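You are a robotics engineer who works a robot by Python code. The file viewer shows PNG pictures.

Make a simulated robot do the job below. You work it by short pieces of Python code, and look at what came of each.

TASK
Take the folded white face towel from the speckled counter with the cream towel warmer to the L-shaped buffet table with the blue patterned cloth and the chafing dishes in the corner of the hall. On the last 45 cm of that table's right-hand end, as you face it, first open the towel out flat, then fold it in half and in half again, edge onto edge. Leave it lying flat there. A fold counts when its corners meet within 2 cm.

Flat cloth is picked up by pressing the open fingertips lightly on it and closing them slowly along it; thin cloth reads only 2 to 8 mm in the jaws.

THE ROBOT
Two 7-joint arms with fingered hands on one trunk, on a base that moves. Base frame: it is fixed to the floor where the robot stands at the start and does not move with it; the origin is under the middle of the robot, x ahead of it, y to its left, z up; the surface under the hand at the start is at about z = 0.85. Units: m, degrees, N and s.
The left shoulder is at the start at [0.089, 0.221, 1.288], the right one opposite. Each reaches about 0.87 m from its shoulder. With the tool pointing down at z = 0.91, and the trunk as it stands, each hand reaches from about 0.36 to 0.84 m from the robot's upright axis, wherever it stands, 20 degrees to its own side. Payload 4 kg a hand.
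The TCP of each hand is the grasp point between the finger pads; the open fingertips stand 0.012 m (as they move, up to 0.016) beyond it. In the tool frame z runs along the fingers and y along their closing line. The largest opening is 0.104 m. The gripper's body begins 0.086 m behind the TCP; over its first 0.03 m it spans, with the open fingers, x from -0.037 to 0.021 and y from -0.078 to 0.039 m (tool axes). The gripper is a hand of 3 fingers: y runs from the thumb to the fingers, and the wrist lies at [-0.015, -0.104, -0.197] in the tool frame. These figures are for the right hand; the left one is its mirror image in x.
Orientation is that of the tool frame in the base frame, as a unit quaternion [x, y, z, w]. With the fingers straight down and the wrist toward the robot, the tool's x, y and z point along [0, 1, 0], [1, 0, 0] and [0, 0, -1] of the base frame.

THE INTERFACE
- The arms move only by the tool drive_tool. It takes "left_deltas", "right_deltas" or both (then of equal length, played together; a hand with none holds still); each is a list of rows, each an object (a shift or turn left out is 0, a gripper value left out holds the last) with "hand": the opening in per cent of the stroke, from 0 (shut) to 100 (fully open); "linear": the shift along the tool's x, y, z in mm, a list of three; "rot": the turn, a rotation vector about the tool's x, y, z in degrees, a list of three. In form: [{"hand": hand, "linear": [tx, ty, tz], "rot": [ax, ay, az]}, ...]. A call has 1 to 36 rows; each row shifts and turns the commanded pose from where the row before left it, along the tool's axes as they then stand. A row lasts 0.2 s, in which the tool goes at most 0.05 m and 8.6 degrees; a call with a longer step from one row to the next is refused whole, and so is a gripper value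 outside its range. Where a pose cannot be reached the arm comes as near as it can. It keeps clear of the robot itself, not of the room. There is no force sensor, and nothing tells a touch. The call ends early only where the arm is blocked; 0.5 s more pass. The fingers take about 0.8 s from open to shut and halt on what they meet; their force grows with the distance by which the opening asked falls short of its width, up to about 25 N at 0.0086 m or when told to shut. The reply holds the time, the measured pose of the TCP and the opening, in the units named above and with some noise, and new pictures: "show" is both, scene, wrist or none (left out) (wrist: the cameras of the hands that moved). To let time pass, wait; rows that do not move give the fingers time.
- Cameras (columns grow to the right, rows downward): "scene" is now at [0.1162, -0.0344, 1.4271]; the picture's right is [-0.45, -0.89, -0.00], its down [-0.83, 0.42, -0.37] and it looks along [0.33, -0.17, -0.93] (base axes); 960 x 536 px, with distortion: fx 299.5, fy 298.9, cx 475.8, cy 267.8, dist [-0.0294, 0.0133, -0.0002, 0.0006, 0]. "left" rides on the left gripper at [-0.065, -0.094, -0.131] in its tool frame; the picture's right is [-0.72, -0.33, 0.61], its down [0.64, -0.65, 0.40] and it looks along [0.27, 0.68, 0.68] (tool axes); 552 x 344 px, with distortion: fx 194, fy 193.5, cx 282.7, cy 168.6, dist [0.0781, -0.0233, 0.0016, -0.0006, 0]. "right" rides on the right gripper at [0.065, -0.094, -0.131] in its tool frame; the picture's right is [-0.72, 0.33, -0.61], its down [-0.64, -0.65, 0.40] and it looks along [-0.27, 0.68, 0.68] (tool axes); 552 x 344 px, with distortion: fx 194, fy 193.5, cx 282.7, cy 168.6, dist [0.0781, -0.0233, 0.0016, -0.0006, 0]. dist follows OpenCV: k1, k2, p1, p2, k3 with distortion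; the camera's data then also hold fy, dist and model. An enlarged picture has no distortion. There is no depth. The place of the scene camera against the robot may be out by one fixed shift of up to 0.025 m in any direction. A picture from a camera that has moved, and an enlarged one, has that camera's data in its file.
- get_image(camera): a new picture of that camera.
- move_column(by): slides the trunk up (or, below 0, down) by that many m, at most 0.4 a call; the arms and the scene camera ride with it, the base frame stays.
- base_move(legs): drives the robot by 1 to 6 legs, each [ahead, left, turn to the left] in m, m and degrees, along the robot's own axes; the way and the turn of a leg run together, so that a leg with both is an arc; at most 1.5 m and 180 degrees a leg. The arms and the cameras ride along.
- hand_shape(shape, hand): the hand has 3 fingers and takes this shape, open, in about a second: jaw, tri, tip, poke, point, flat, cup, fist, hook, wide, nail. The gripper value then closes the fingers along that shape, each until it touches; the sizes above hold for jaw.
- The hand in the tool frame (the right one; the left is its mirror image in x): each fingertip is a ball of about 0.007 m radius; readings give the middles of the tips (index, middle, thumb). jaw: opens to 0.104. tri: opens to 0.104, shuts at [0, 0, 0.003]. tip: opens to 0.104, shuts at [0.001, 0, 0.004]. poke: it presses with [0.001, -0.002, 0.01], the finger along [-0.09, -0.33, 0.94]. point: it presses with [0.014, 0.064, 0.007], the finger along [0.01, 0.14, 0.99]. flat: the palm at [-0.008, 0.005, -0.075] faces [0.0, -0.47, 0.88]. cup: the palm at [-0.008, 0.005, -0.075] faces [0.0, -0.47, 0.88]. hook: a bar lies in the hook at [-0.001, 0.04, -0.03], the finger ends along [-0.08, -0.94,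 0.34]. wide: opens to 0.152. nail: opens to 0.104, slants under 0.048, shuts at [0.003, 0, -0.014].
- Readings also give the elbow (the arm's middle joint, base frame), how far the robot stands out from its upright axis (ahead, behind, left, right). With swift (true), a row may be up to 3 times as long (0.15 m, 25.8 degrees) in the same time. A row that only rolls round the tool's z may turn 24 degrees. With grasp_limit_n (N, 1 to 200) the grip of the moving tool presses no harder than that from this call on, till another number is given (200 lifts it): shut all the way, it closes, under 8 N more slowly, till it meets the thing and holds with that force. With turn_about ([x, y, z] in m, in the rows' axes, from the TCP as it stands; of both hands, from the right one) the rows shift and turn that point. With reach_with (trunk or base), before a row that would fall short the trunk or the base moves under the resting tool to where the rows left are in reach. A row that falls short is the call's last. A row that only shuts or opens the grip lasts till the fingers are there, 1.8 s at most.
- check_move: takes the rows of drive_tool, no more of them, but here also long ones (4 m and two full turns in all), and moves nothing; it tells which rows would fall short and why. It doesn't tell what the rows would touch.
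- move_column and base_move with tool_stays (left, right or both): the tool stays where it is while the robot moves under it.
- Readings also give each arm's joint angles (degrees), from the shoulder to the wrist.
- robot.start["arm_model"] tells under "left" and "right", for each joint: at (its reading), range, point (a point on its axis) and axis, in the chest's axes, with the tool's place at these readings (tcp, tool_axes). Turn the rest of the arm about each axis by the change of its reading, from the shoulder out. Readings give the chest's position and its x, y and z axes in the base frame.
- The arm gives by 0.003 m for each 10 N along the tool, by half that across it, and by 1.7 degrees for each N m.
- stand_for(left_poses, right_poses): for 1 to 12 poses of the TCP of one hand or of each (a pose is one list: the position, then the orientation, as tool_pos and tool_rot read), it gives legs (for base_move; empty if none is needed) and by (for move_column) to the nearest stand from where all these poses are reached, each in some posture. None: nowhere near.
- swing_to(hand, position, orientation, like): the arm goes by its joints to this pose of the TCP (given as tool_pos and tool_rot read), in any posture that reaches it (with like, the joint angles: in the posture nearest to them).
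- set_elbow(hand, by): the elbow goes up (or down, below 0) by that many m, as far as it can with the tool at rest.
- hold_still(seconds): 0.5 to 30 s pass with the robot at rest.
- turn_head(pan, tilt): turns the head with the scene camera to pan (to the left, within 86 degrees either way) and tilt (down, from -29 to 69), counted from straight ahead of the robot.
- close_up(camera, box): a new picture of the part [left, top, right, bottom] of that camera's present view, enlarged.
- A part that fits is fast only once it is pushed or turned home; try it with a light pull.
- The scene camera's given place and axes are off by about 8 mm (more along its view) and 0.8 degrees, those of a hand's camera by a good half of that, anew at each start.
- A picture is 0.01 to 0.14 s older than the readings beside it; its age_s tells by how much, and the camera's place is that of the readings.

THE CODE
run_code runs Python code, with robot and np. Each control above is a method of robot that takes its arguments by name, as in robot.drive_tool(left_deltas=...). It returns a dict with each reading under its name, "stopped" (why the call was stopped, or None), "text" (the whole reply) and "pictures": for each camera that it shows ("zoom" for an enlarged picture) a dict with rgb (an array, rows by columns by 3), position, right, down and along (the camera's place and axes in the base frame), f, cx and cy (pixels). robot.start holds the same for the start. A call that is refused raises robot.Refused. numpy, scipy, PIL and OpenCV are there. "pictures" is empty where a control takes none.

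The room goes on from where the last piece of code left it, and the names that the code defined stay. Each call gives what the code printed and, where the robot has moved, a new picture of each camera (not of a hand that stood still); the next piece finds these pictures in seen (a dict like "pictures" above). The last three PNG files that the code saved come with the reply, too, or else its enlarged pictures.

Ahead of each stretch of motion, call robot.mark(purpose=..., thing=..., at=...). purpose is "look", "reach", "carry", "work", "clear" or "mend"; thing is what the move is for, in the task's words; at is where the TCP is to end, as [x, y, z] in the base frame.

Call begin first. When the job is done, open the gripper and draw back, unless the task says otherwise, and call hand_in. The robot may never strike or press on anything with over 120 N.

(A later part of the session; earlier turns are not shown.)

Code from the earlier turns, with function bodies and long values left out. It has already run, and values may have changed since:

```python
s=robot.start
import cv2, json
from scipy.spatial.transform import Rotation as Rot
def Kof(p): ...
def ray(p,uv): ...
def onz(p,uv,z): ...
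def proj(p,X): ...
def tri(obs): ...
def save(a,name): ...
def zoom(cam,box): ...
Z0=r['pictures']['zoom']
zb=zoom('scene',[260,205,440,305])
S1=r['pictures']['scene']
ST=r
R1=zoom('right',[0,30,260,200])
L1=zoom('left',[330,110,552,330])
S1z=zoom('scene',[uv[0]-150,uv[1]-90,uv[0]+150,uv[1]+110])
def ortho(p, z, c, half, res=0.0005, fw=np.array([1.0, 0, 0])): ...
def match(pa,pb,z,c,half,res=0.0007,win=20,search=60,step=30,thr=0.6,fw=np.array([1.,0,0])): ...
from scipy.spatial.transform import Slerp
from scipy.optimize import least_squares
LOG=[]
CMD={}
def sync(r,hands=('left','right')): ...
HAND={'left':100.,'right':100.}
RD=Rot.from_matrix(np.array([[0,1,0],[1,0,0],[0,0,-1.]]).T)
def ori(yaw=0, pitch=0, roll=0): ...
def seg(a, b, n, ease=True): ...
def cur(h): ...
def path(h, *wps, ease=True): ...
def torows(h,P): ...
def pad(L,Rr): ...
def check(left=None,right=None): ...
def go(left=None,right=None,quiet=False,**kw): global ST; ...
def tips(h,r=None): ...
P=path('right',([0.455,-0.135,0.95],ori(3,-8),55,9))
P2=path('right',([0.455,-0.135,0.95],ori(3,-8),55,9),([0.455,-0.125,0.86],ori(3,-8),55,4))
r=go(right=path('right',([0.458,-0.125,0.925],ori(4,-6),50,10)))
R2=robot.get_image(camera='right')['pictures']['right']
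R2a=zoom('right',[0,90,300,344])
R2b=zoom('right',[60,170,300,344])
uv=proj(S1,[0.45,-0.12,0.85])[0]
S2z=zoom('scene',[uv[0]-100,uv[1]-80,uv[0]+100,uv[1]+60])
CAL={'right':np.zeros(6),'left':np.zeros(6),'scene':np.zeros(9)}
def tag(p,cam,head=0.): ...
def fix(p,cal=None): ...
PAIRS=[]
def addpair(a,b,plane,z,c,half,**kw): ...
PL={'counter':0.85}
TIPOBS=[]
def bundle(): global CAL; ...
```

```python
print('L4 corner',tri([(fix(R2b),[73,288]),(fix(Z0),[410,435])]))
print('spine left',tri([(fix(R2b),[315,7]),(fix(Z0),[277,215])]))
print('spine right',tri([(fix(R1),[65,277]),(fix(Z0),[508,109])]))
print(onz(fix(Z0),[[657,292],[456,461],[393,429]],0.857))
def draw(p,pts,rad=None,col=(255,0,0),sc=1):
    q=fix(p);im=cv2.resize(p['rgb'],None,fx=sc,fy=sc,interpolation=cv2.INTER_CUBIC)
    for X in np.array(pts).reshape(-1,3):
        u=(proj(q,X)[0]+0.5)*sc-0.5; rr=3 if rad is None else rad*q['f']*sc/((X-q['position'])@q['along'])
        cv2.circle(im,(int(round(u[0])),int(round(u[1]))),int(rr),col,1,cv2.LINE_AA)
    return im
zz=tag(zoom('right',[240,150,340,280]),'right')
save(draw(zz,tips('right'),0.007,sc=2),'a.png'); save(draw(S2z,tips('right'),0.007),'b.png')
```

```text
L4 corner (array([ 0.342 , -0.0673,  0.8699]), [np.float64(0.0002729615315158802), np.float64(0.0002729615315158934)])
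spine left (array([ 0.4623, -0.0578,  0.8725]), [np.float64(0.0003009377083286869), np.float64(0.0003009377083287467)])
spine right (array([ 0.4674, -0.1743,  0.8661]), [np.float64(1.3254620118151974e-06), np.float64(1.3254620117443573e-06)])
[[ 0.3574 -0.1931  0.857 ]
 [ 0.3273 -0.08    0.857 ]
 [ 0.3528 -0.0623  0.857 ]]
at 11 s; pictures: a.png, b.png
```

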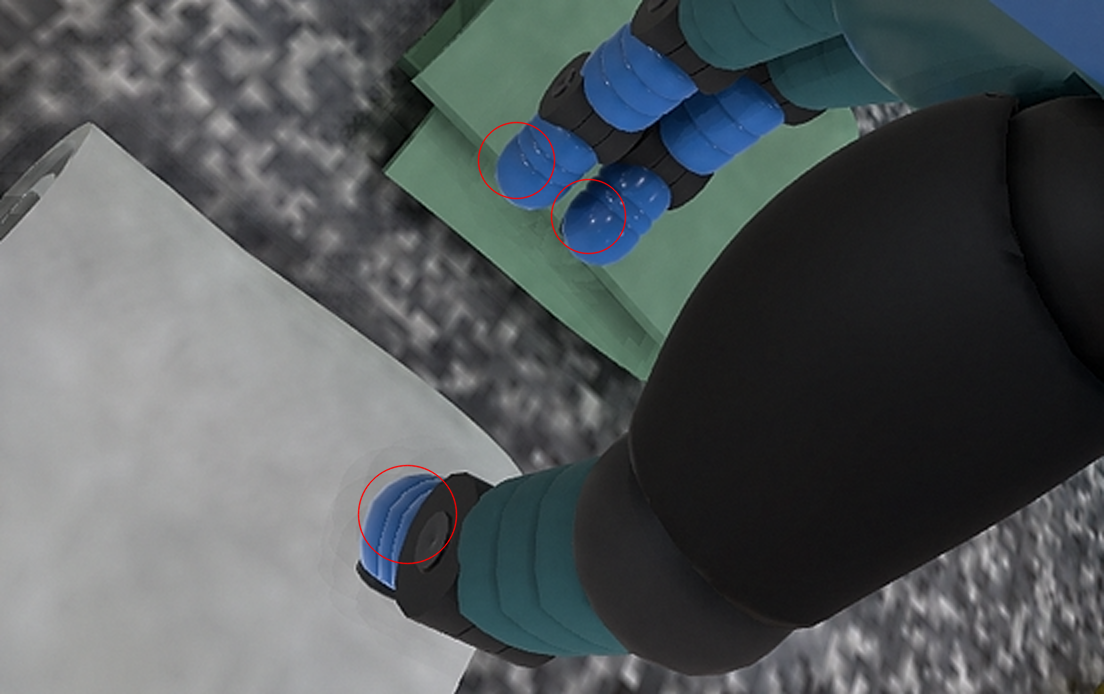

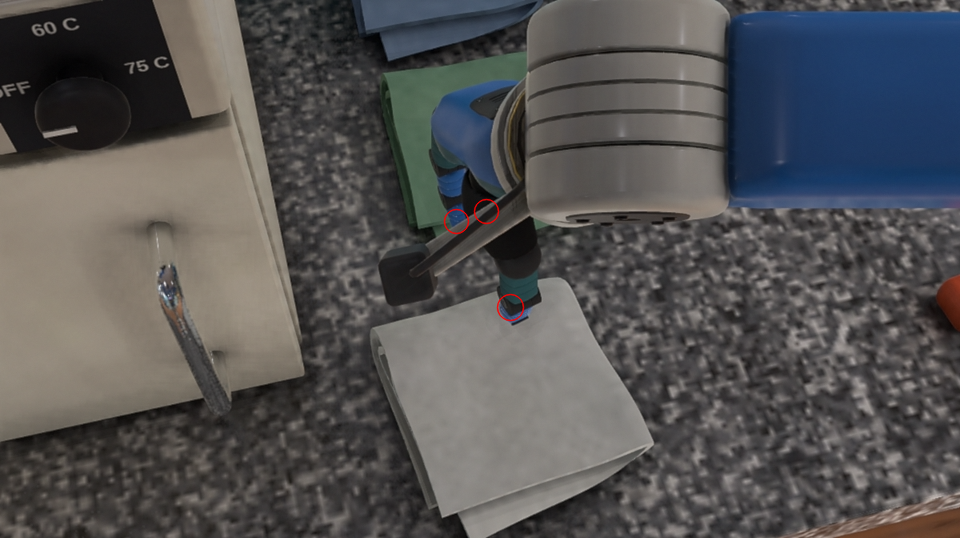

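```python
T=tips('right')
TIPOBS+= [(zz,T[0],np.array([533,172])/2,1.0),(zz,T[1],np.array([599,228])/2,1.0),(zz,T[2],np.array([410,533])/2,1.5),(S2z,T[2],np.array([516,309.]),1.5)]
bundle()
print('L4 corner',tri([(fix(R2b),[73,288]),(fix(Z0),[410,435])]))
print('spine left',tri([(fix(R2b),[315,7]),(fix(Z0),[277,215])]))
print('spine right',tri([(fix(R1),[65,277]),(fix(Z0),[508,109])]))
print('spine mid',onz(fix(Z0),[[390,162]],0.866), onz(fix(Z0),[[352,107],[480,50]],0.858))
a=tag(zoom('right',[60,230,160,344]),'right'); b=tag(zoom('right',[140,165,230,245]),'right')
```

```text
{'right': array([-2.5 , -3.79,  3.49, -0.09,  0.06,  0.19]), 'left': array([0.44, 1.38, 3.96, 0.06, 0.02, 0.44]), 'scene': array([ 7.5 , -5.74,  9.98, -0.09, -0.34,  0.6 ,  5.18,  5.67, 19.99])} {'counter': np.float64(0.8499536619104997)} sd [0.6 0.7 2.4 0.1 0.  0.  1.7 1.7 2.4 0.2 0.2 0.1 3.5 3.  6.1 0.1 0.1 0.  1.7 3.3 7.  2. ]
[0.5, 0.1, 0.62, 0.27, 0.46, 0.28, 0.19, 0.39, 0.32, 0.89, 0.07, 0.63, 0.6]
L4 corner (array([ 0.3436, -0.0649,  0.8681]), [np.float64(0.00027077026969086153), np.float64(0.00027077026969083855)])
spine left (array([ 0.4639, -0.0553,  0.8707]), [np.float64(0.00030245443106112035), np.float64(0.0003024544310610841)])
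spine right (array([ 0.4692, -0.1719,  0.8643]), [np.float64(1.4290644026672985e-06), np.float64(1.429064402715264e-06)])
spine mid [ 0.4679 -0.1118  0.866 ] [[ 0.5077 -0.1092  0.858 ]
 [ 0.5084 -0.1759  0.858 ]]
at 11 s; pictures: 027_zoom.png, 028_zoom.png
```

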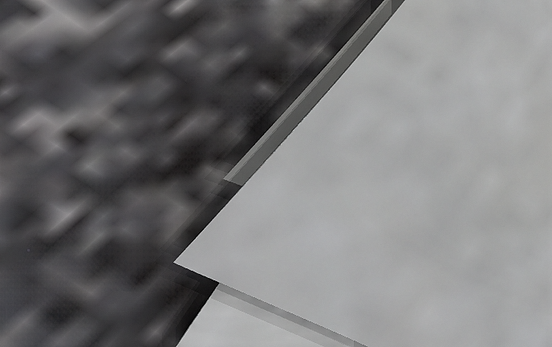

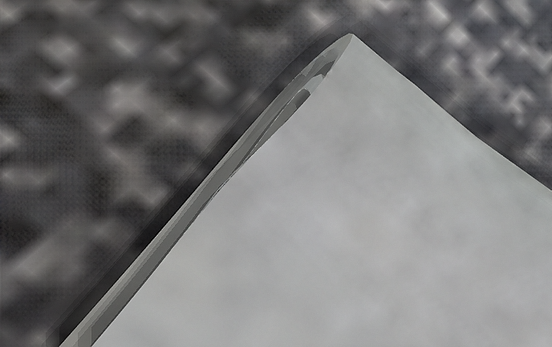

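```python
print('L1 corner',tri([(fix(a),[223,180]),(fix(Z0),[393,429])]))
Rg=ori(3,-9)
g=42
half=(g/100*0.1036+0.015)/2
ft=np.array([-0.002,half,0.004])
p=np.array([0.4825,-0.114,0.859])-Rg.apply(ft)
print(p,p+Rg.apply([0,-half,0.0024]))
r=go(right=path('right',(p+[0,0,0.02],Rg,g,3),(p,Rg,g,3)))
print(tips('right'))
a=tag(zoom('right',[130,130,370,300]),'right')
```

```text
L1 corner (array([ 0.3557, -0.0601,  0.8518]), [np.float64(8.496897933721823e-05), np.float64(8.496897933722498e-05)])
[ 0.4542 -0.1135  0.8675] [ 0.4249 -0.115   0.8697]
right pos [0.4535, -0.1125, 0.8707] err mm [-0.7  1.   3.2] deg [-0.2 -0.  -0.1] w 0.0441 tips [[0.0059, 0.0282, 0.0036], [-0.0112, 0.0286, 0.004], [-0.0002, -0.0299, 0.0032]]
[[ 0.4805 -0.1052  0.8627]
 [ 0.4817 -0.1223  0.8623]
 [ 0.4235 -0.1142  0.8722]]
at 12 s; pictures: scene, right, 030_zoom.png
```

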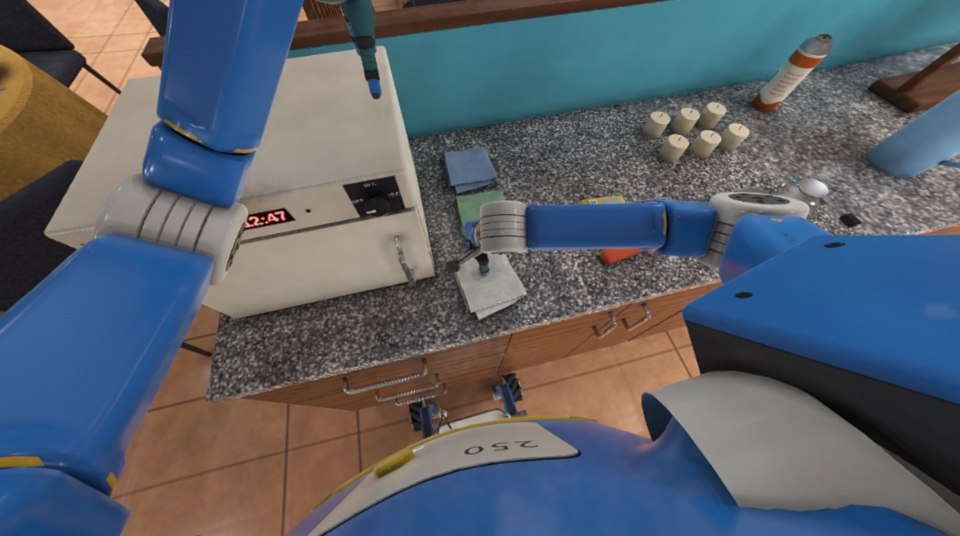

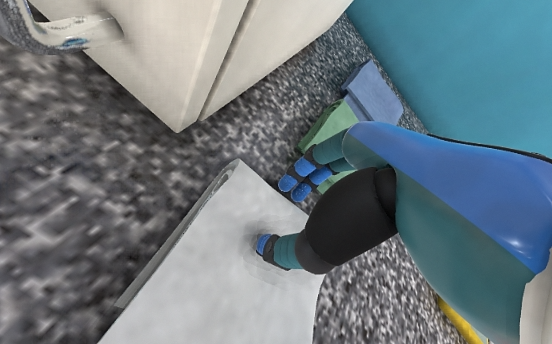

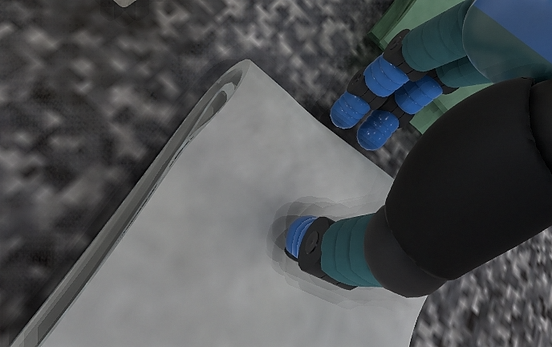

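```python
r=robot.get_image(camera='right'); print(r['text']); print(r.keys()); print(r['pictures']['right']['position'],a['position'])
# camera-in-tool from the start
CT={}
for h in('left','right'):
    p0=s['pictures'][h];R0=Rot.from_quat(s[h+'_tool_rot'])
    CT[h]=(R0.inv().apply(p0['position']-s[h+'_tool_pos']),R0.inv()*Rot.from_matrix(np.stack([p0['right'],p0['down'],p0['along']],1)))
    print(CT[h][0],CT[h][1].as_matrix().T)
def posefrom(p,h):
    R=Rot.from_matrix(np.stack([p['right'],p['down'],p['along']],1))*CT[h][1].inv()
    return p['position']-R.apply(CT[h][0]),R
print(posefrom(r['pictures']['right'],'right')[0],posefrom(R2,'right')[0])
```

```text
taken
dict_keys(['stopped', 'text', 'taken', 'pictures'])
[ 0.3789 -0.0504  1.014 ] [ 0.3789 -0.0504  1.014 ]
[-0.0643 -0.0934 -0.1311] [[-0.7198 -0.3257  0.613 ]
 [ 0.6399 -0.6535  0.4042]
 [ 0.269   0.6833  0.6788]]
[ 0.0635 -0.0929 -0.1319] [[-0.7188  0.3261 -0.614 ]
 [-0.6413 -0.6519  0.4046]
 [-0.2684  0.6846  0.6778]]
[ 0.4533 -0.1108  0.8696] [ 0.457  -0.1233  0.926 ]
at 12 s; pictures: none, as the robot has not moved
```

```python
CT['right']=(np.array([0.065,-0.094,-0.131]),CT['right'][1]);CT['left']=(np.array([-0.065,-0.094,-0.131]),CT['left'][1])
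def halfc(g): return (g/100*0.1036+0.015)/2
def at_thumb(X,R,g): return np.array(X)-R.apply([0,-halfc(g),0.003])
def at_fing(X,R,g,h='right'): return np.array(X)-R.apply([-0.0025 if h=='right' else 0.0025,halfc(g)-0.0005,0.004])
th=CMD['right'][0]+Rg.apply([0,-halfc(42),0.003]);print(th)
P=[]
for i,(g,pt) in enumerate([(42,-11),(39,-13),(36,-14),(33,-15),(30,-16),(27,-16.5),(24,-17),(21,-17)]):
    R=ori(3,pt);X=th+[halfc(42)-halfc(g),0,0]
    P.append((at_thumb(X,R,g),R,g))
robot.mark(purpose='reach',thing='folded white face towel',at=P[-1][0].tolist())
r=go(right=P,grasp_limit_n=8)
print(tips('right'))
a=tag(zoom('right',[130,130,370,300]),'right')
```

```text
[ 0.4248 -0.115   0.8691]
right pos [0.4539, -0.1122, 0.8696] err mm [-0.2  1.9  3. ] deg [ 0.2 -0.1  0.1] w 0.0224 tips [[0.0063, 0.0162, 0.0035], [-0.0103, 0.0177, 0.0031], [0.0005, -0.0172, 0.003]]
[[ 0.468  -0.1051  0.8616]
 [ 0.4705 -0.1216  0.8615]
 [ 0.4366 -0.1126  0.8717]]
at 14 s; pictures: scene, right, 034_zoom.png
```

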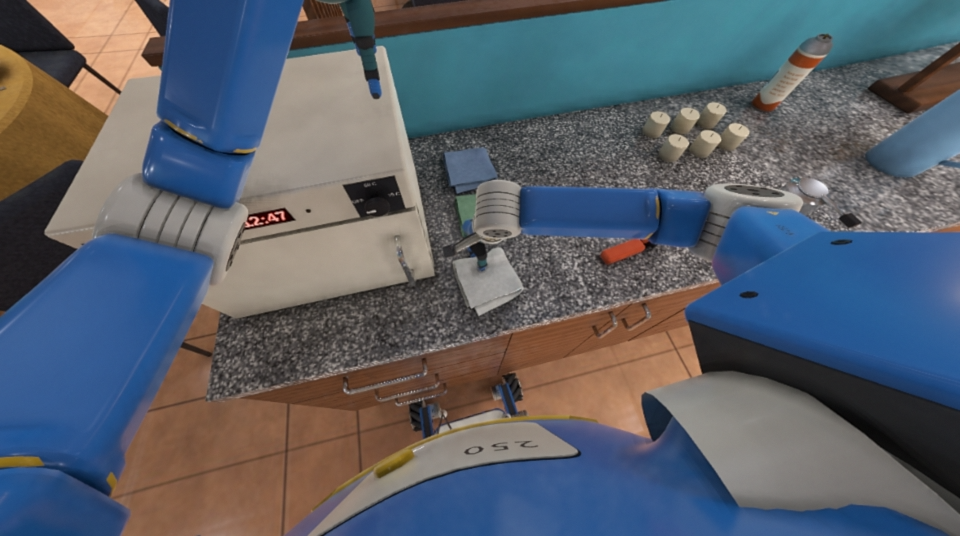

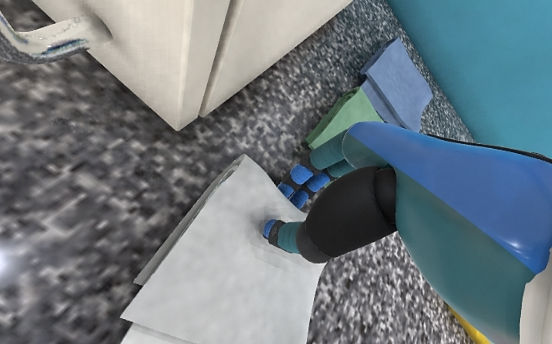

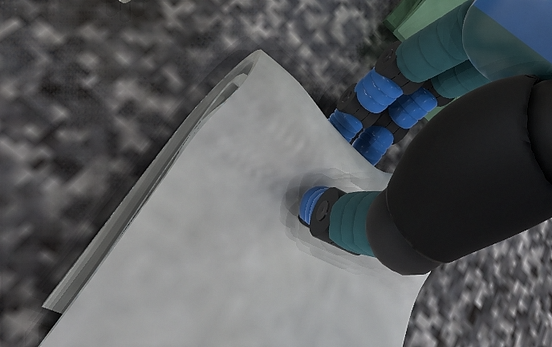

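```python
p,R,g=cur('right')
P=[(p+[0,0,0.0002*i],R,gg) for i,gg in enumerate([18,15,12,9,6,3,0,0])]
r=go(right=P)
print(tips('right'))
a=tag(zoom('right',[130,130,370,300]),'right')
S2z=tag(zoom('scene',[430,230,550,325]),'scene')
```

```text
right pos [0.4524, -0.1127, 0.8704] err mm [-1.7  1.4  2.4] deg [ 0.2 -0.1  0.1] w 0.0185 tips [[0.0051, 0.0148, 0.0039], [-0.0105, 0.015, 0.0026], [-0.0002, -0.0164, 0.0022]]
[[ 0.4651 -0.1069  0.8624]
 [ 0.4665 -0.1224  0.8635]
 [ 0.4361 -0.1138  0.873 ]]
at 16 s; pictures: scene, right, 037_zoom.png, 038_zoom.png
```

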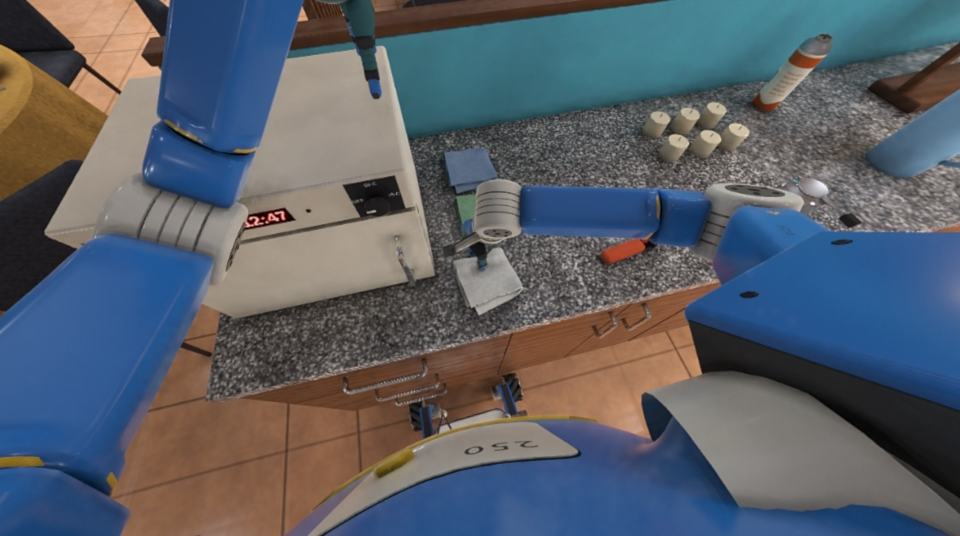

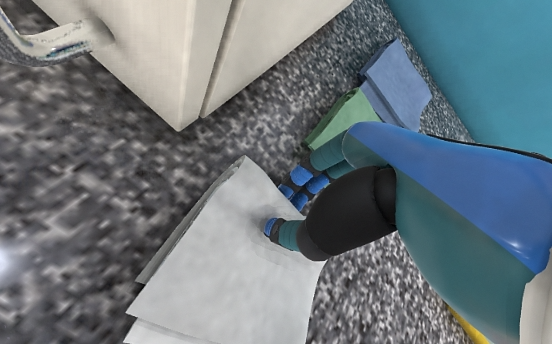

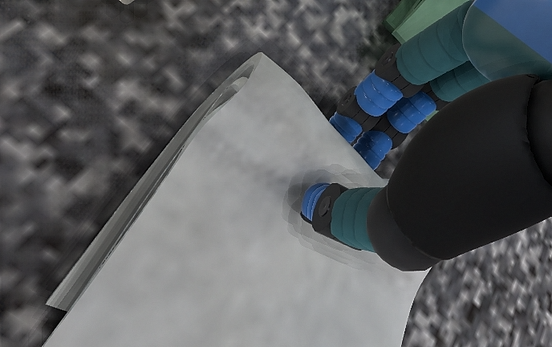

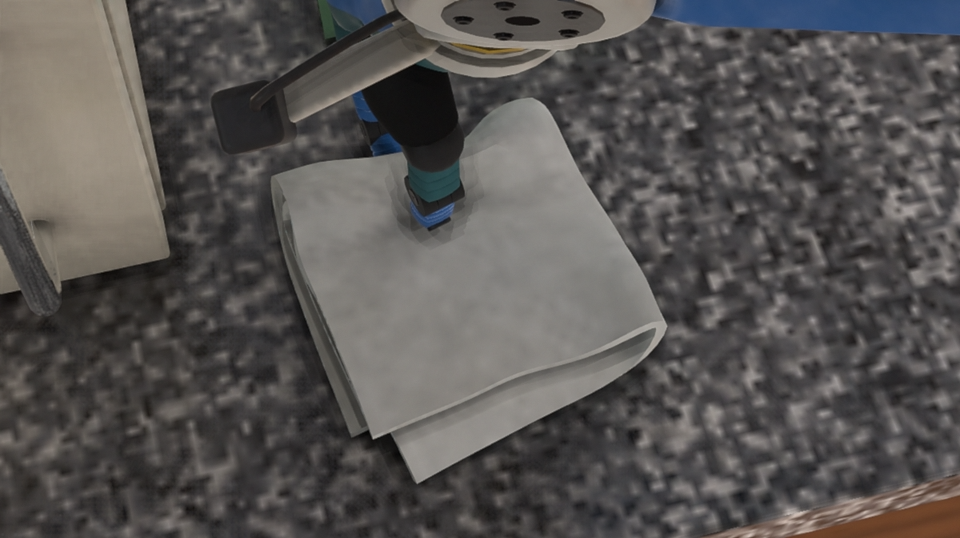

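```python
robot.mark(purpose='carry',thing='folded white face towel',at=[0.44,-0.114,0.91])
p,R,g=cur('right')
r=go(right=path('right',(p+[-0.008,0,0.04],R,0,6)))
print(tips('right'))
a=tag(zoom('right',[100,100,400,344]),'right')
S2z=tag(zoom('scene',[430,220,550,325]),'scene')
```

```text
right pos [0.4461, -0.1137, 0.9111] err mm [-0.   0.4  3.1] deg [ 0.2 -0.3  0. ] w 0.0159 tips [[0.0066, 0.0126, 0.0032], [-0.0109, 0.0136, 0.0024], [-0.0002, -0.0131, 0.0022]]
[[ 0.4569 -0.1065  0.9044]
 [ 0.459  -0.1239  0.9049]
 [ 0.4329 -0.1146  0.9127]]
at 18 s; pictures: scene, right, 041_zoom.png, 042_zoom.png
```

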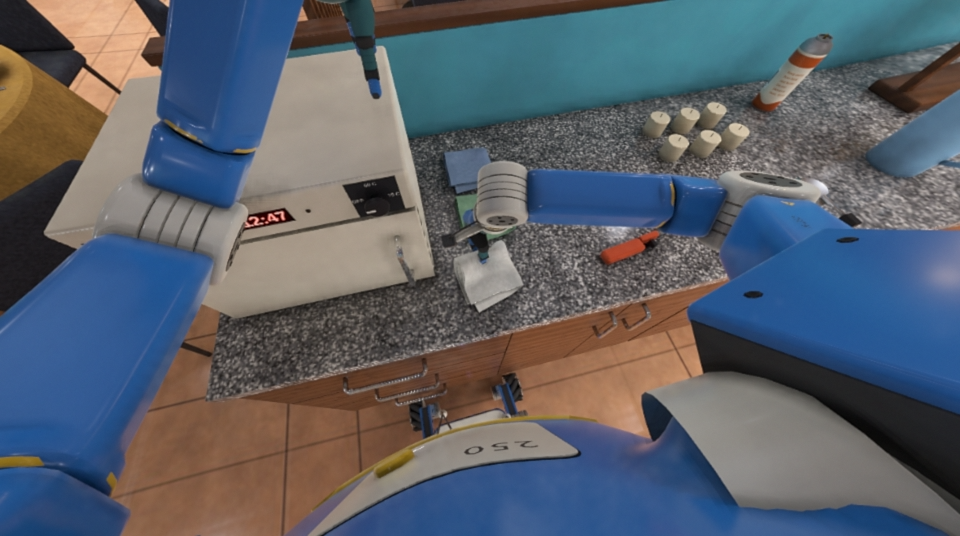

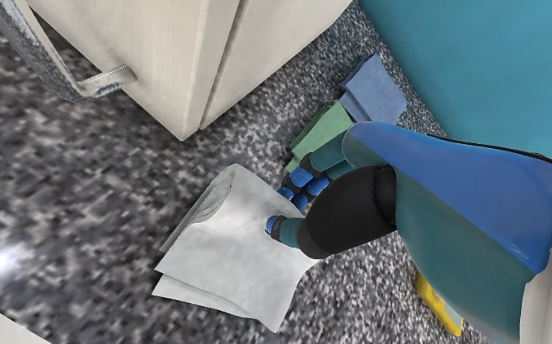

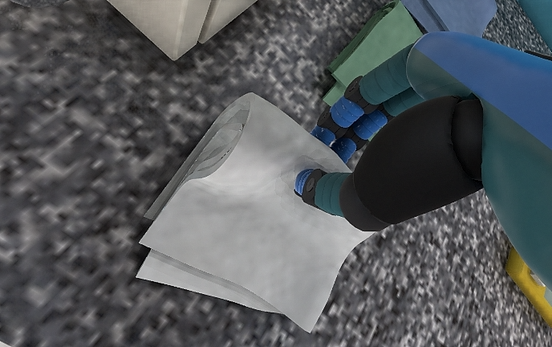

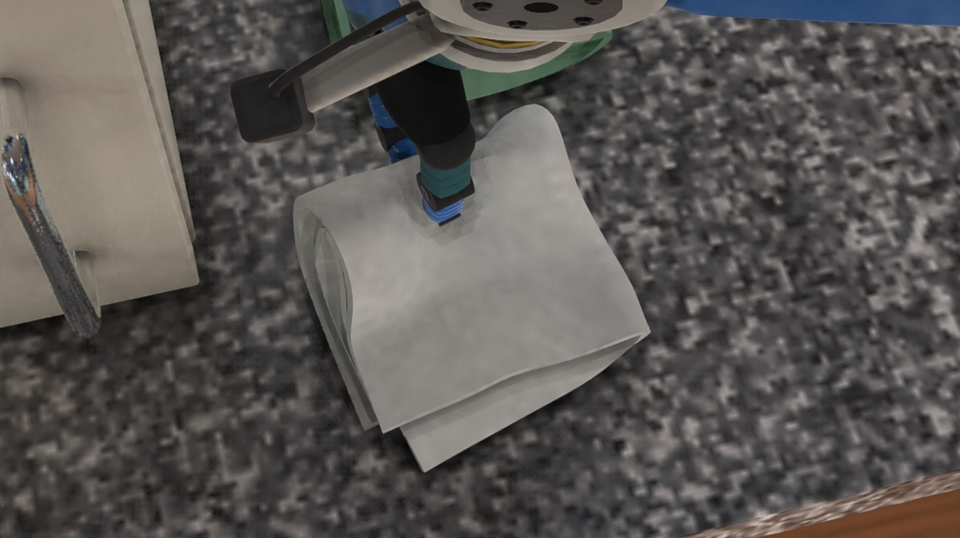

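```python
robot.mark(purpose='carry',thing='folded white face towel',at=[0.43,-0.16,1.04])
r=go(right=path('right',([0.43,-0.125,0.98],ori(3,-10),0,5),([0.43,-0.16,1.04],ori(3,0),0,5)))
a=tag(zoom('right',[100,100,400,344]),'right')
S2z=tag(zoom('scene',[420,170,600,325]),'scene')
print(r['text'])
```

```text
right pos [0.429, -0.1586, 1.0432] err mm [-1.   1.4  3.2] deg [0.3 0.2 0.1] w 0.0158 tips [[0.0066, 0.0126, 0.0032], [-0.0109, 0.0136, 0.0024], [-0.0002, -0.0131, 0.0022]]
time_s: 20.7
left_tool_pos: [0.6302, 0.0034, 1.1982]
left_tool_rot: [0.707, 0.707, 0.0, -0.001]
left_gripper_width: 0.1036
left_shape: jaw
left_fingertips: [[-0.0064, 0.0583, 0.0027], [0.0116, 0.0587, 0.0045], [-0.0006, -0.0593, 0.0021]]
left_joint angles: [68.2, 15.4, -25.5, 90.8, 25.2, -111.1, 45.1]
left_elbow: [0.3939, 0.2263, 1.1882]
right_tool_pos: [0.429, -0.1586, 1.0432]
right_tool_rot: [0.688, 0.726, 0.001, -0.003]
right_gripper_width: 0.0158
right_shape: jaw
right_fingertips: [[0.0066, 0.0126, 0.0032], [-0.0109, 0.0136, 0.0024], [-0.0002, -0.0131, 0.0022]]
right_joint angles: [16.1, 26.2, -15.7, 144.2, 18.6, -114.0, 34.9]
right_elbow: [0.1917, -0.3523, 1.004]
right joints allow a turn about the tool's z of: [0.0, -250.0]
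trunk travel left (down, up): [-0.69, 0.25]
robot x, y, heading: [0.0003, 0.0018, 0.1]
stands out: [0.706, 0.304, 0.305, 0.425]
chest position: [0.0029, 0.0009, 1.2734]
chest axes: [[1.0, 0.0, -0.0019], [0.0, 1.0, -0.0001], [0.0019, 0.0001, 1.0]]
head pan, tilt: [-14.9, 62.0]
at 22 s; pictures: scene, right, 045_zoom.png, 046_zoom.png
```

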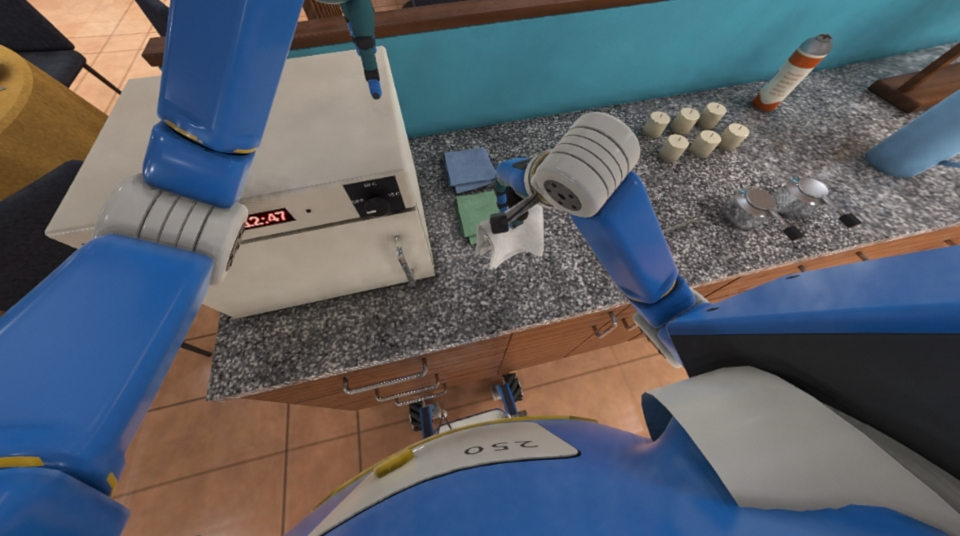

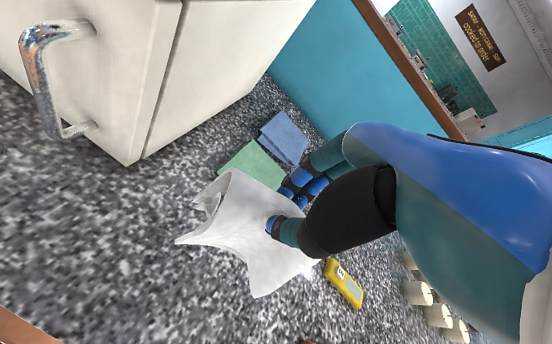

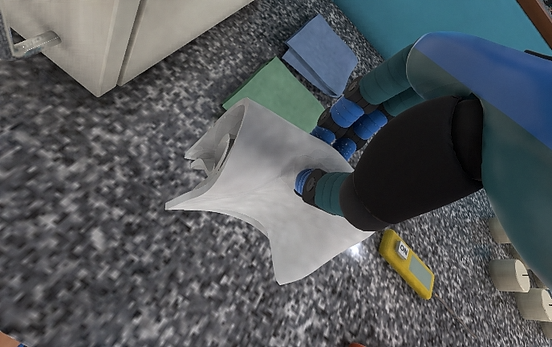

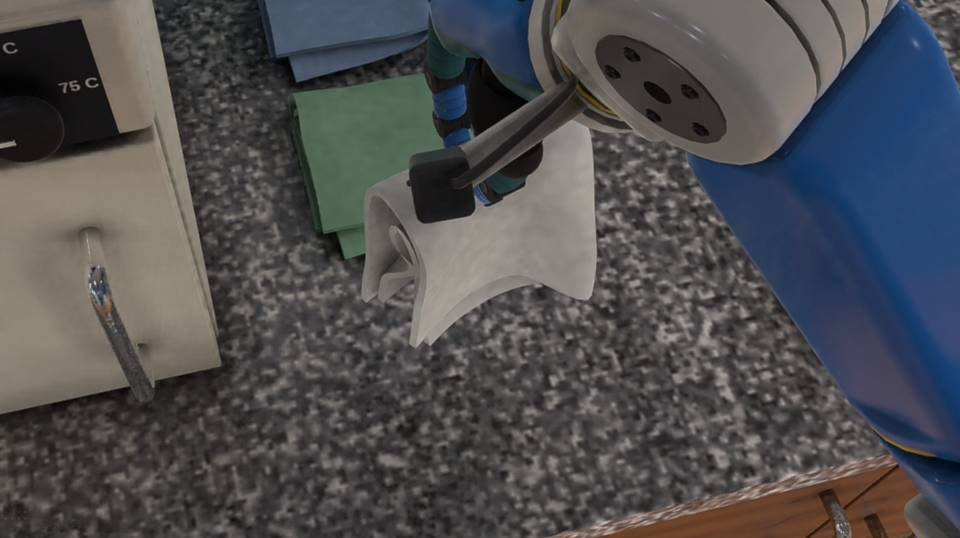

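```python
robot.mark(purpose='carry',thing='folded white face towel',at=[-0.46,0.65,1.04])
r=robot.base_move(legs=[[-0.4,0,0],[0,0.35,90]])
print(r['stopped'],r['robot x, y, heading'],r['right_gripper_width'])
r=robot.turn_head(pan=0,tilt=35); ST=r
print(r['text'])
```

```text
None [-0.6222, 0.2264, 89.7] 0.0107
time_s: 30.6
left_tool_pos: [-0.6172, 0.8557, 1.1995]
left_tool_rot: [0.005, 1.0, -0.002, -0.001]
left_gripper_width: 0.1036
left_shape: jaw
left_fingertips: [[-0.0064, 0.0583, 0.0027], [0.0116, 0.0587, 0.0045], [-0.0006, -0.0593, 0.0021]]
left_joint angles: [68.2, 15.4, -25.5, 90.7, 25.2, -111.0, 45.0]
left_elbow: [-0.8455, 0.6246, 1.1909]
right_tool_pos: [-0.4585, 0.652, 1.0424]
right_tool_rot: [-0.02, 1.0, -0.001, -0.001]
right_gripper_width: 0.0108
right_shape: jaw
right_fingertips: [[0.0066, 0.0096, 0.0039], [-0.0119, 0.0113, 0.0033], [-0.0015, -0.0115, 0.0019]]
right_joint angles: [16.2, 26.2, -15.9, 144.2, 18.4, -114.1, 35.0]
right_elbow: [-0.2677, 0.412, 1.003]
trunk travel left (down, up): [-0.69, 0.25]
robot x, y, heading: [-0.6223, 0.2264, 89.7]
stands out: [0.707, 0.331, 0.307, 0.426]
chest position: [-0.6224, 0.2265, 1.274]
chest axes: [[0.0125, 0.9999, -0.0026], [-0.9999, 0.0125, 0.0008], [0.0008, 0.0026, 1.0]]
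head pan, tilt: [-0.1, 35.1]
at 31 s; pictures: scene, right, left
```

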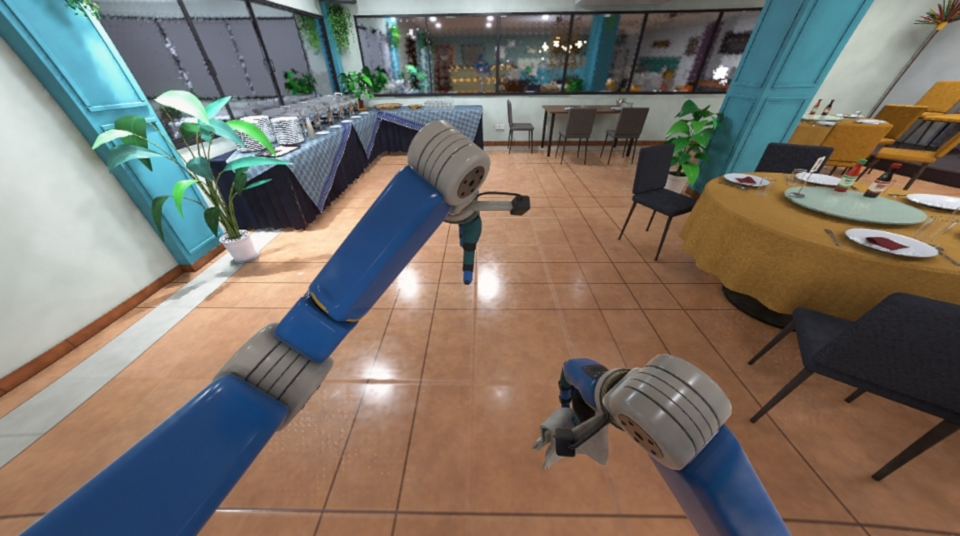

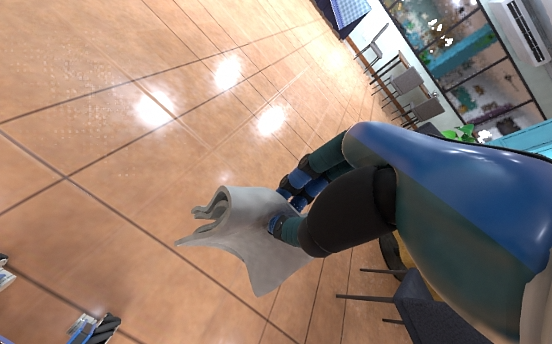

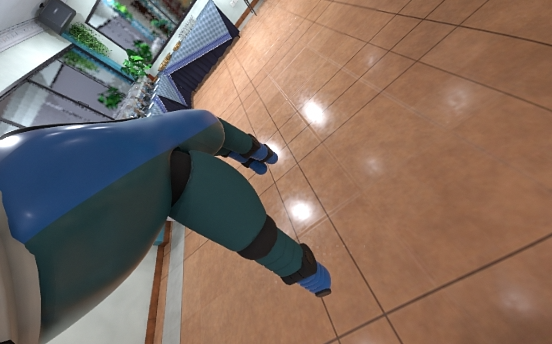

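```python
b=tag(zoom('right',[100,100,400,344]),'right')
save(np.hstack([a['rgb'],b['rgb']]),'a.png')
c=zoom('right',[200,165,330,260]); save(c['rgb'],'b.png')
c=zoom('scene',[510,370,640,480]); save(c['rgb'],'c.png')
```

```text
at 31 s; pictures: a.png, b.png, c.png
```

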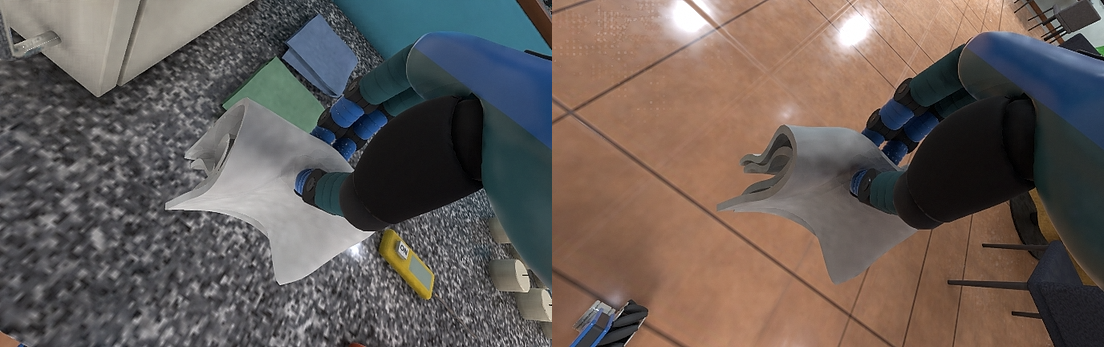

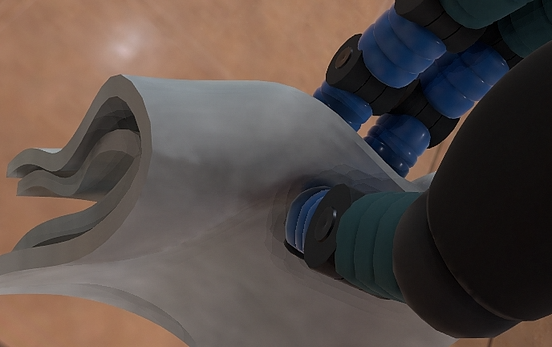

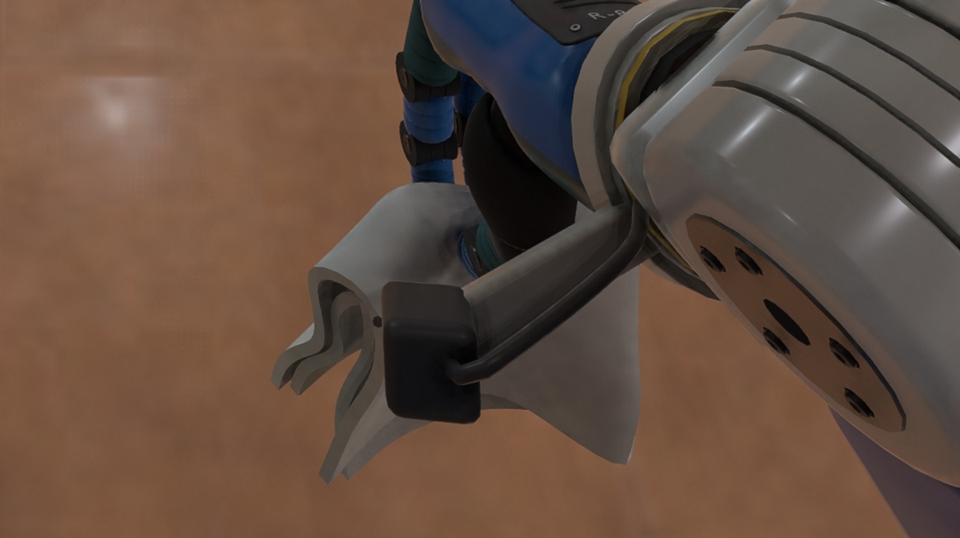

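```python
sync(ST)
robot.mark(purpose='carry',thing='folded white face towel',at=[-0.46,5.2,1.04])
P=path('left',([-0.622-0.26,0.2264+0.50,0.99],ori(90-10,0),50,10))
r=check(left=P)
r=go(left=P)
r=robot.base_move(legs=[[1.5,0,0.3],[1.5,0,0],[1.5,0,0]]); ST=r
print(r['text'])
TA=tag(zoom('scene',[330,90,630,330]),'scene',r['robot x, y, heading'][2])
```

```text
every row is in reach
left fingertips at the last pose, as now bent (base frame): [[-0.867, 0.781, 0.988], [-0.884, 0.785, 0.987], [-0.894, 0.667, 0.989]]
left pos [-0.8851, 0.7258, 0.9888] err mm [-3.1 -0.6 -1.2] deg [ 0.2 -0.2  0. ] w 0.0488 tips [[-0.0058, 0.0305, 0.0037], [0.0114, 0.0322, 0.0034], [-0.0009, -0.0316, 0.0031]]
time_s: 54.6
left_tool_pos: [-0.8831, 5.2056, 0.989]
left_tool_rot: [0.087, 0.996, 0.001, 0.002]
left_gripper_width: 0.051
left_shape: jaw
left_fingertips: [[-0.005, 0.0327, 0.0037], [0.0106, 0.0326, 0.004], [-0.0007, -0.0338, 0.0034]]
left_joint angles: [8.1, 43.1, -4.7, 126.6, 37.6, -85.0, 21.6]
left_elbow: [-1.0604, 4.8509, 1.0461]
right_tool_pos: [-0.459, 5.1313, 1.0408]
right_tool_rot: [-0.019, 1.0, -0.002, 0.0]
right_gripper_width: 0.0109
right_shape: jaw
right_fingertips: [[0.0066, 0.0096, 0.0039], [-0.0119, 0.0113, 0.0033], [-0.0015, -0.0115, 0.0019]]
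right_joint angles: [16.3, 26.2, -15.9, 144.1, 18.4, -114.0, 34.9]
right_elbow: [-0.2644, 4.8935, 1.0054]
trunk travel left (down, up): [-0.69, 0.25]
robot x, y, heading: [-0.6247, 4.7036, 89.2]
stands out: [0.568, 0.323, 0.52, 0.424]
chest position: [-0.623, 4.706, 1.2727]
chest axes: [[0.0139, 0.9999, -0.0033], [-0.9999, 0.0139, -0.0005], [-0.0004, 0.0033, 1.0]]
head pan, tilt: [-0.1, 35.1]
at 55 s; pictures: scene, right, left, 057_zoom.png
```

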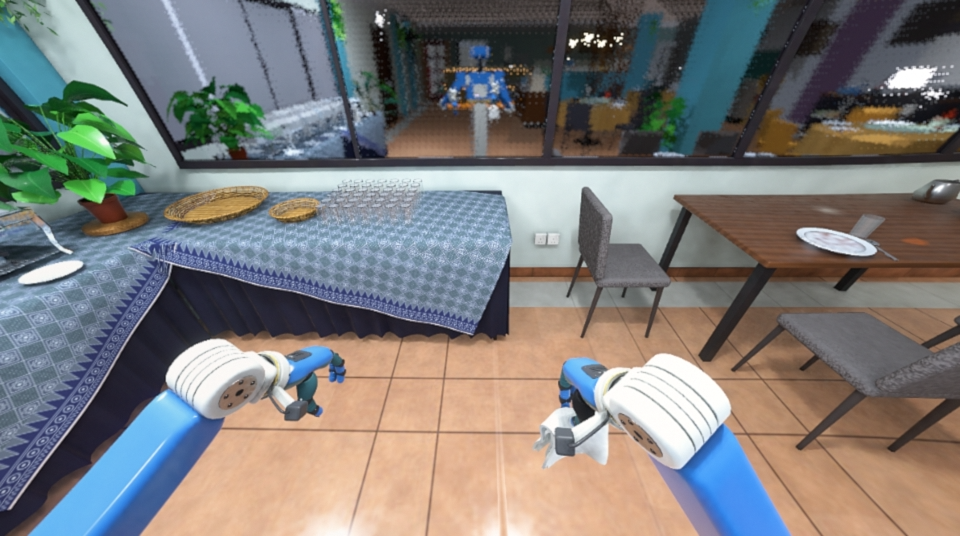

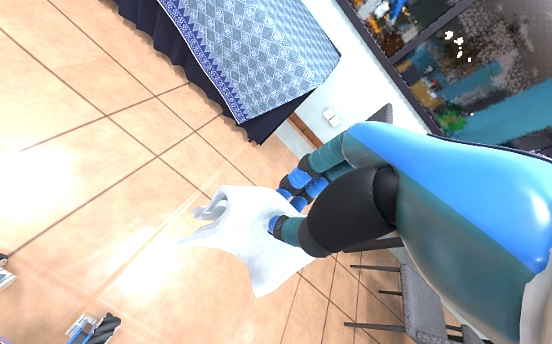

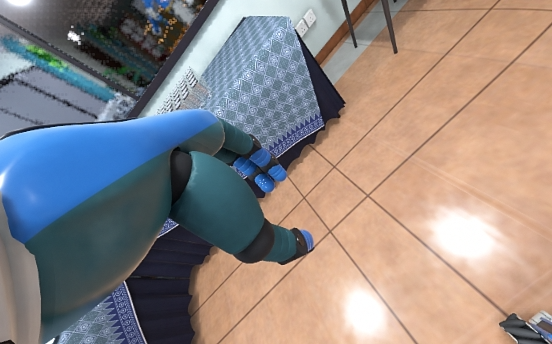

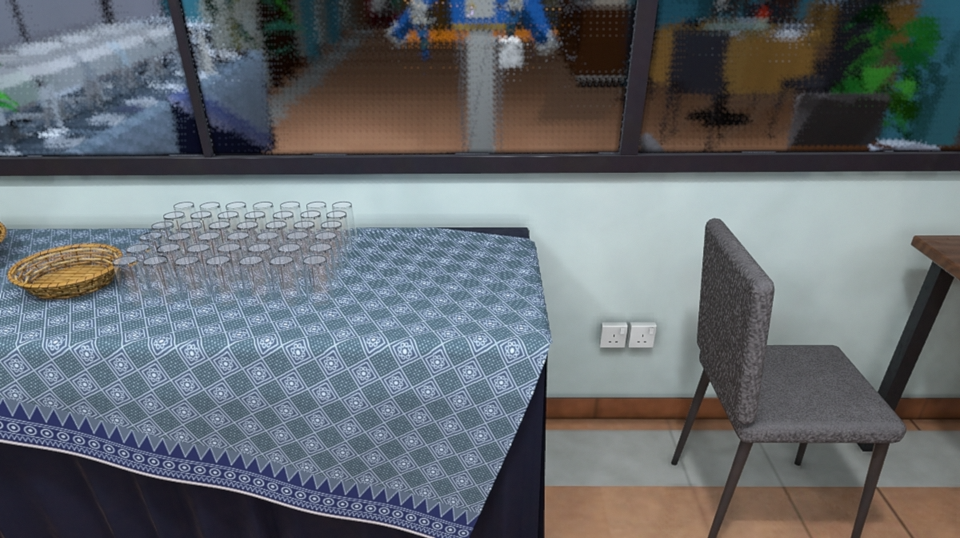

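```python
hd=ST['robot x, y, heading'][2]
TR=tag(zoom('right',[190,0,370,150]),'right'); TL=tag(zoom('left',[150,0,360,150]),'left')
TS=tag(zoom('scene',[380,170,540,350]),'scene',hd)
for z in (0.72,0.75,0.78): print(z,onz(fix(TA),[[550,337],[528,229],[100,342],[335,292],[350,245]],z))
```

```text
0.72 [[-0.4201  6.2343  0.72  ]
 [-0.4122  6.9203  0.72  ]
 [-1.4775  6.249   0.72  ]
 [-0.9623  6.492   0.72  ]
 [-0.9652  6.8134  0.72  ]]
0.75 [[-0.4277  6.1826  0.75  ]
 [-0.4201  6.8423  0.75  ]
 [-1.4445  6.1967  0.75  ]
 [-0.9491  6.4304  0.75  ]
 [-0.9519  6.7395  0.75  ]]
0.78 [[-0.4353  6.1309  0.78  ]
 [-0.428   6.7642  0.78  ]
 [-1.4115  6.1445  0.78  ]
 [-0.9359  6.3688  0.78  ]
 [-0.9386  6.6655  0.78  ]]
at 55 s; pictures: 059_zoom.png, 060_zoom.png, 061_zoom.png
```

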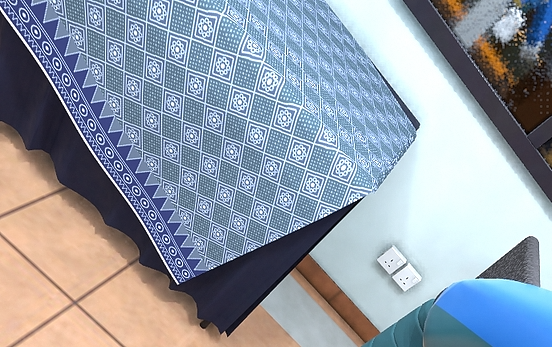

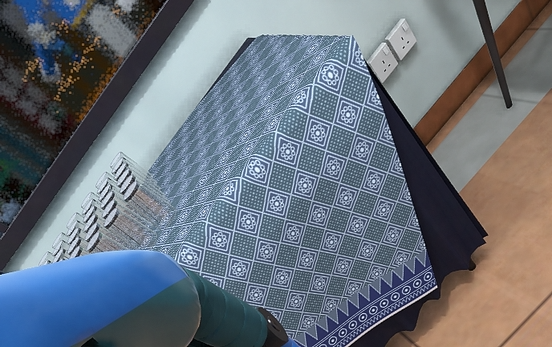

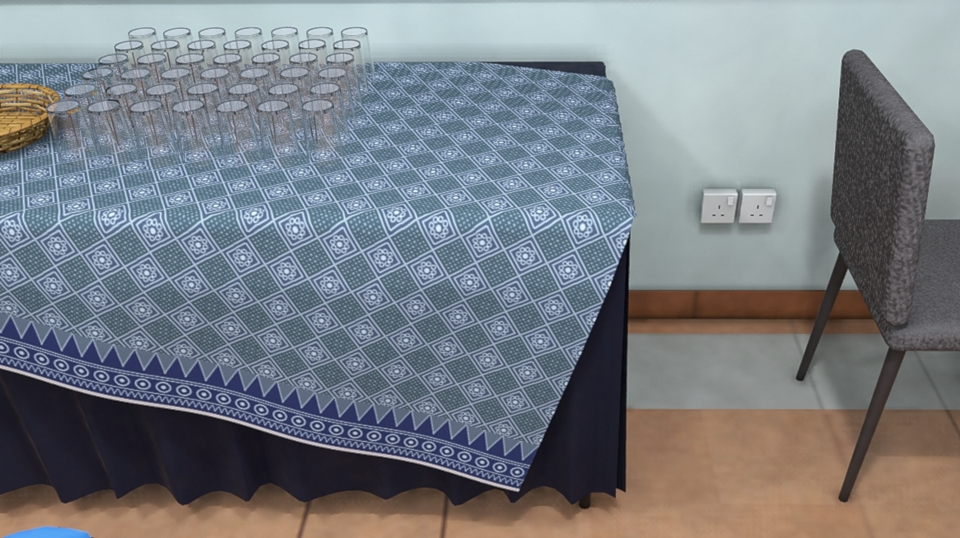

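```python
print('flower near corner',tri([(fix(TS),[582,226]),(fix(TL),[331,74]),(fix(TR),[344,167])]))
print('cloth tip',tri([(fix(TS),[519,490]),(fix(TL),[437,287]),(fix(TR),[178,284])]))
print('far corner',tri([(fix(TS),[604,63]),(fix(TL),[247,39]),(fix(TR),[419,126])]))
print('skirt corner',tri([(fix(TS),[625,492]),(fix(TL),[487,236]),(fix(TR),[226,337])]))
tag(zb,'scene',0)
print('far corner2',tri([(fix(TS),[604,63]),(fix(zb),[760,207])]))
print('tip2',tri([(fix(TS),[519,490]),(fix(zb),[699,391])]))
print(onz(fix(TS),[[585,507]],0))
```

```text
flower near corner (array([-0.5083,  6.1236,  0.7499]), [np.float64(0.010536126253427914), np.float64(0.004462490422608912), np.float64(0.006319626460113864)])
cloth tip (array([-0.6229,  6.1071,  0.1494]), [np.float64(0.008139183958801722), np.float64(0.003175572560361974), np.float64(0.006198031260712749)])
far corner (array([-0.4115,  6.8549,  0.7472]), [np.float64(0.007316159354006352), np.float64(0.0058611336628211965), np.float64(0.009006060261084286)])
skirt corner (array([-0.4028,  6.1552,  0.082 ]), [np.float64(0.007744648620907515), np.float64(0.00444919958785099), np.float64(0.008876746229705534)])
far corner2 (array([-0.4152,  6.8726,  0.7428]), [np.float64(0.002259099216362793), np.float64(0.002259099216362613)])
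tip2 (array([-0.6282,  6.1145,  0.1455]), [np.float64(0.002673289661343685), np.float64(0.0026732896613435924)])
[-0.4889  6.1929  0.    ]
at 55 s; pictures: none, as the robot has not moved
```

```python
robot.mark(purpose='carry',thing='folded white face towel',at=[-0.48,6.17,1.04])
r=robot.base_move(legs=[[1.03,0.022,0.8]])
print(r['stopped'],r['robot x, y, heading'])
r=robot.turn_head(pan=0,tilt=58); ST=r
print(r['text'])
hd=r['robot x, y, heading'][2]
TB=tag(zoom('scene',[330,130,630,370]),'scene',hd)
```

```text
None [-0.6311, 5.746, 89.5]
time_s: 62.1
left_tool_pos: [-0.8915, 6.2439, 0.9897]
left_tool_rot: [0.086, 0.996, 0.002, 0.002]
left_gripper_width: 0.051
left_shape: jaw
left_fingertips: [[-0.005, 0.0327, 0.0037], [0.0106, 0.0326, 0.004], [-0.0007, -0.0338, 0.0034]]
left_joint angles: [8.1, 43.1, -4.7, 126.5, 37.5, -84.9, 21.6]
left_elbow: [-1.0674, 5.8902, 1.044]
right_tool_pos: [-0.4659, 6.171, 1.0428]
right_tool_rot: [-0.02, 1.0, -0.001, 0.0]
right_gripper_width: 0.0109
right_shape: jaw
right_fingertips: [[0.0066, 0.0096, 0.0039], [-0.0119, 0.0113, 0.0033], [-0.0015, -0.0115, 0.0019]]
right_joint angles: [16.3, 26.2, -15.9, 144.0, 18.4, -114.0, 34.9]
right_elbow: [-0.2758, 5.9318, 1.0053]
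trunk travel left (down, up): [-0.69, 0.25]
robot x, y, heading: [-0.6311, 5.7458, 89.5]
stands out: [0.567, 0.334, 0.52, 0.424]
chest position: [-0.6308, 5.7452, 1.275]
chest axes: [[0.0124, 0.9999, -0.0019], [-0.9999, 0.0124, -0.0005], [-0.0005, 0.0019, 1.0]]
head pan, tilt: [-0.1, 58.0]
at 62 s; pictures: scene, right, left, 064_zoom.png
```

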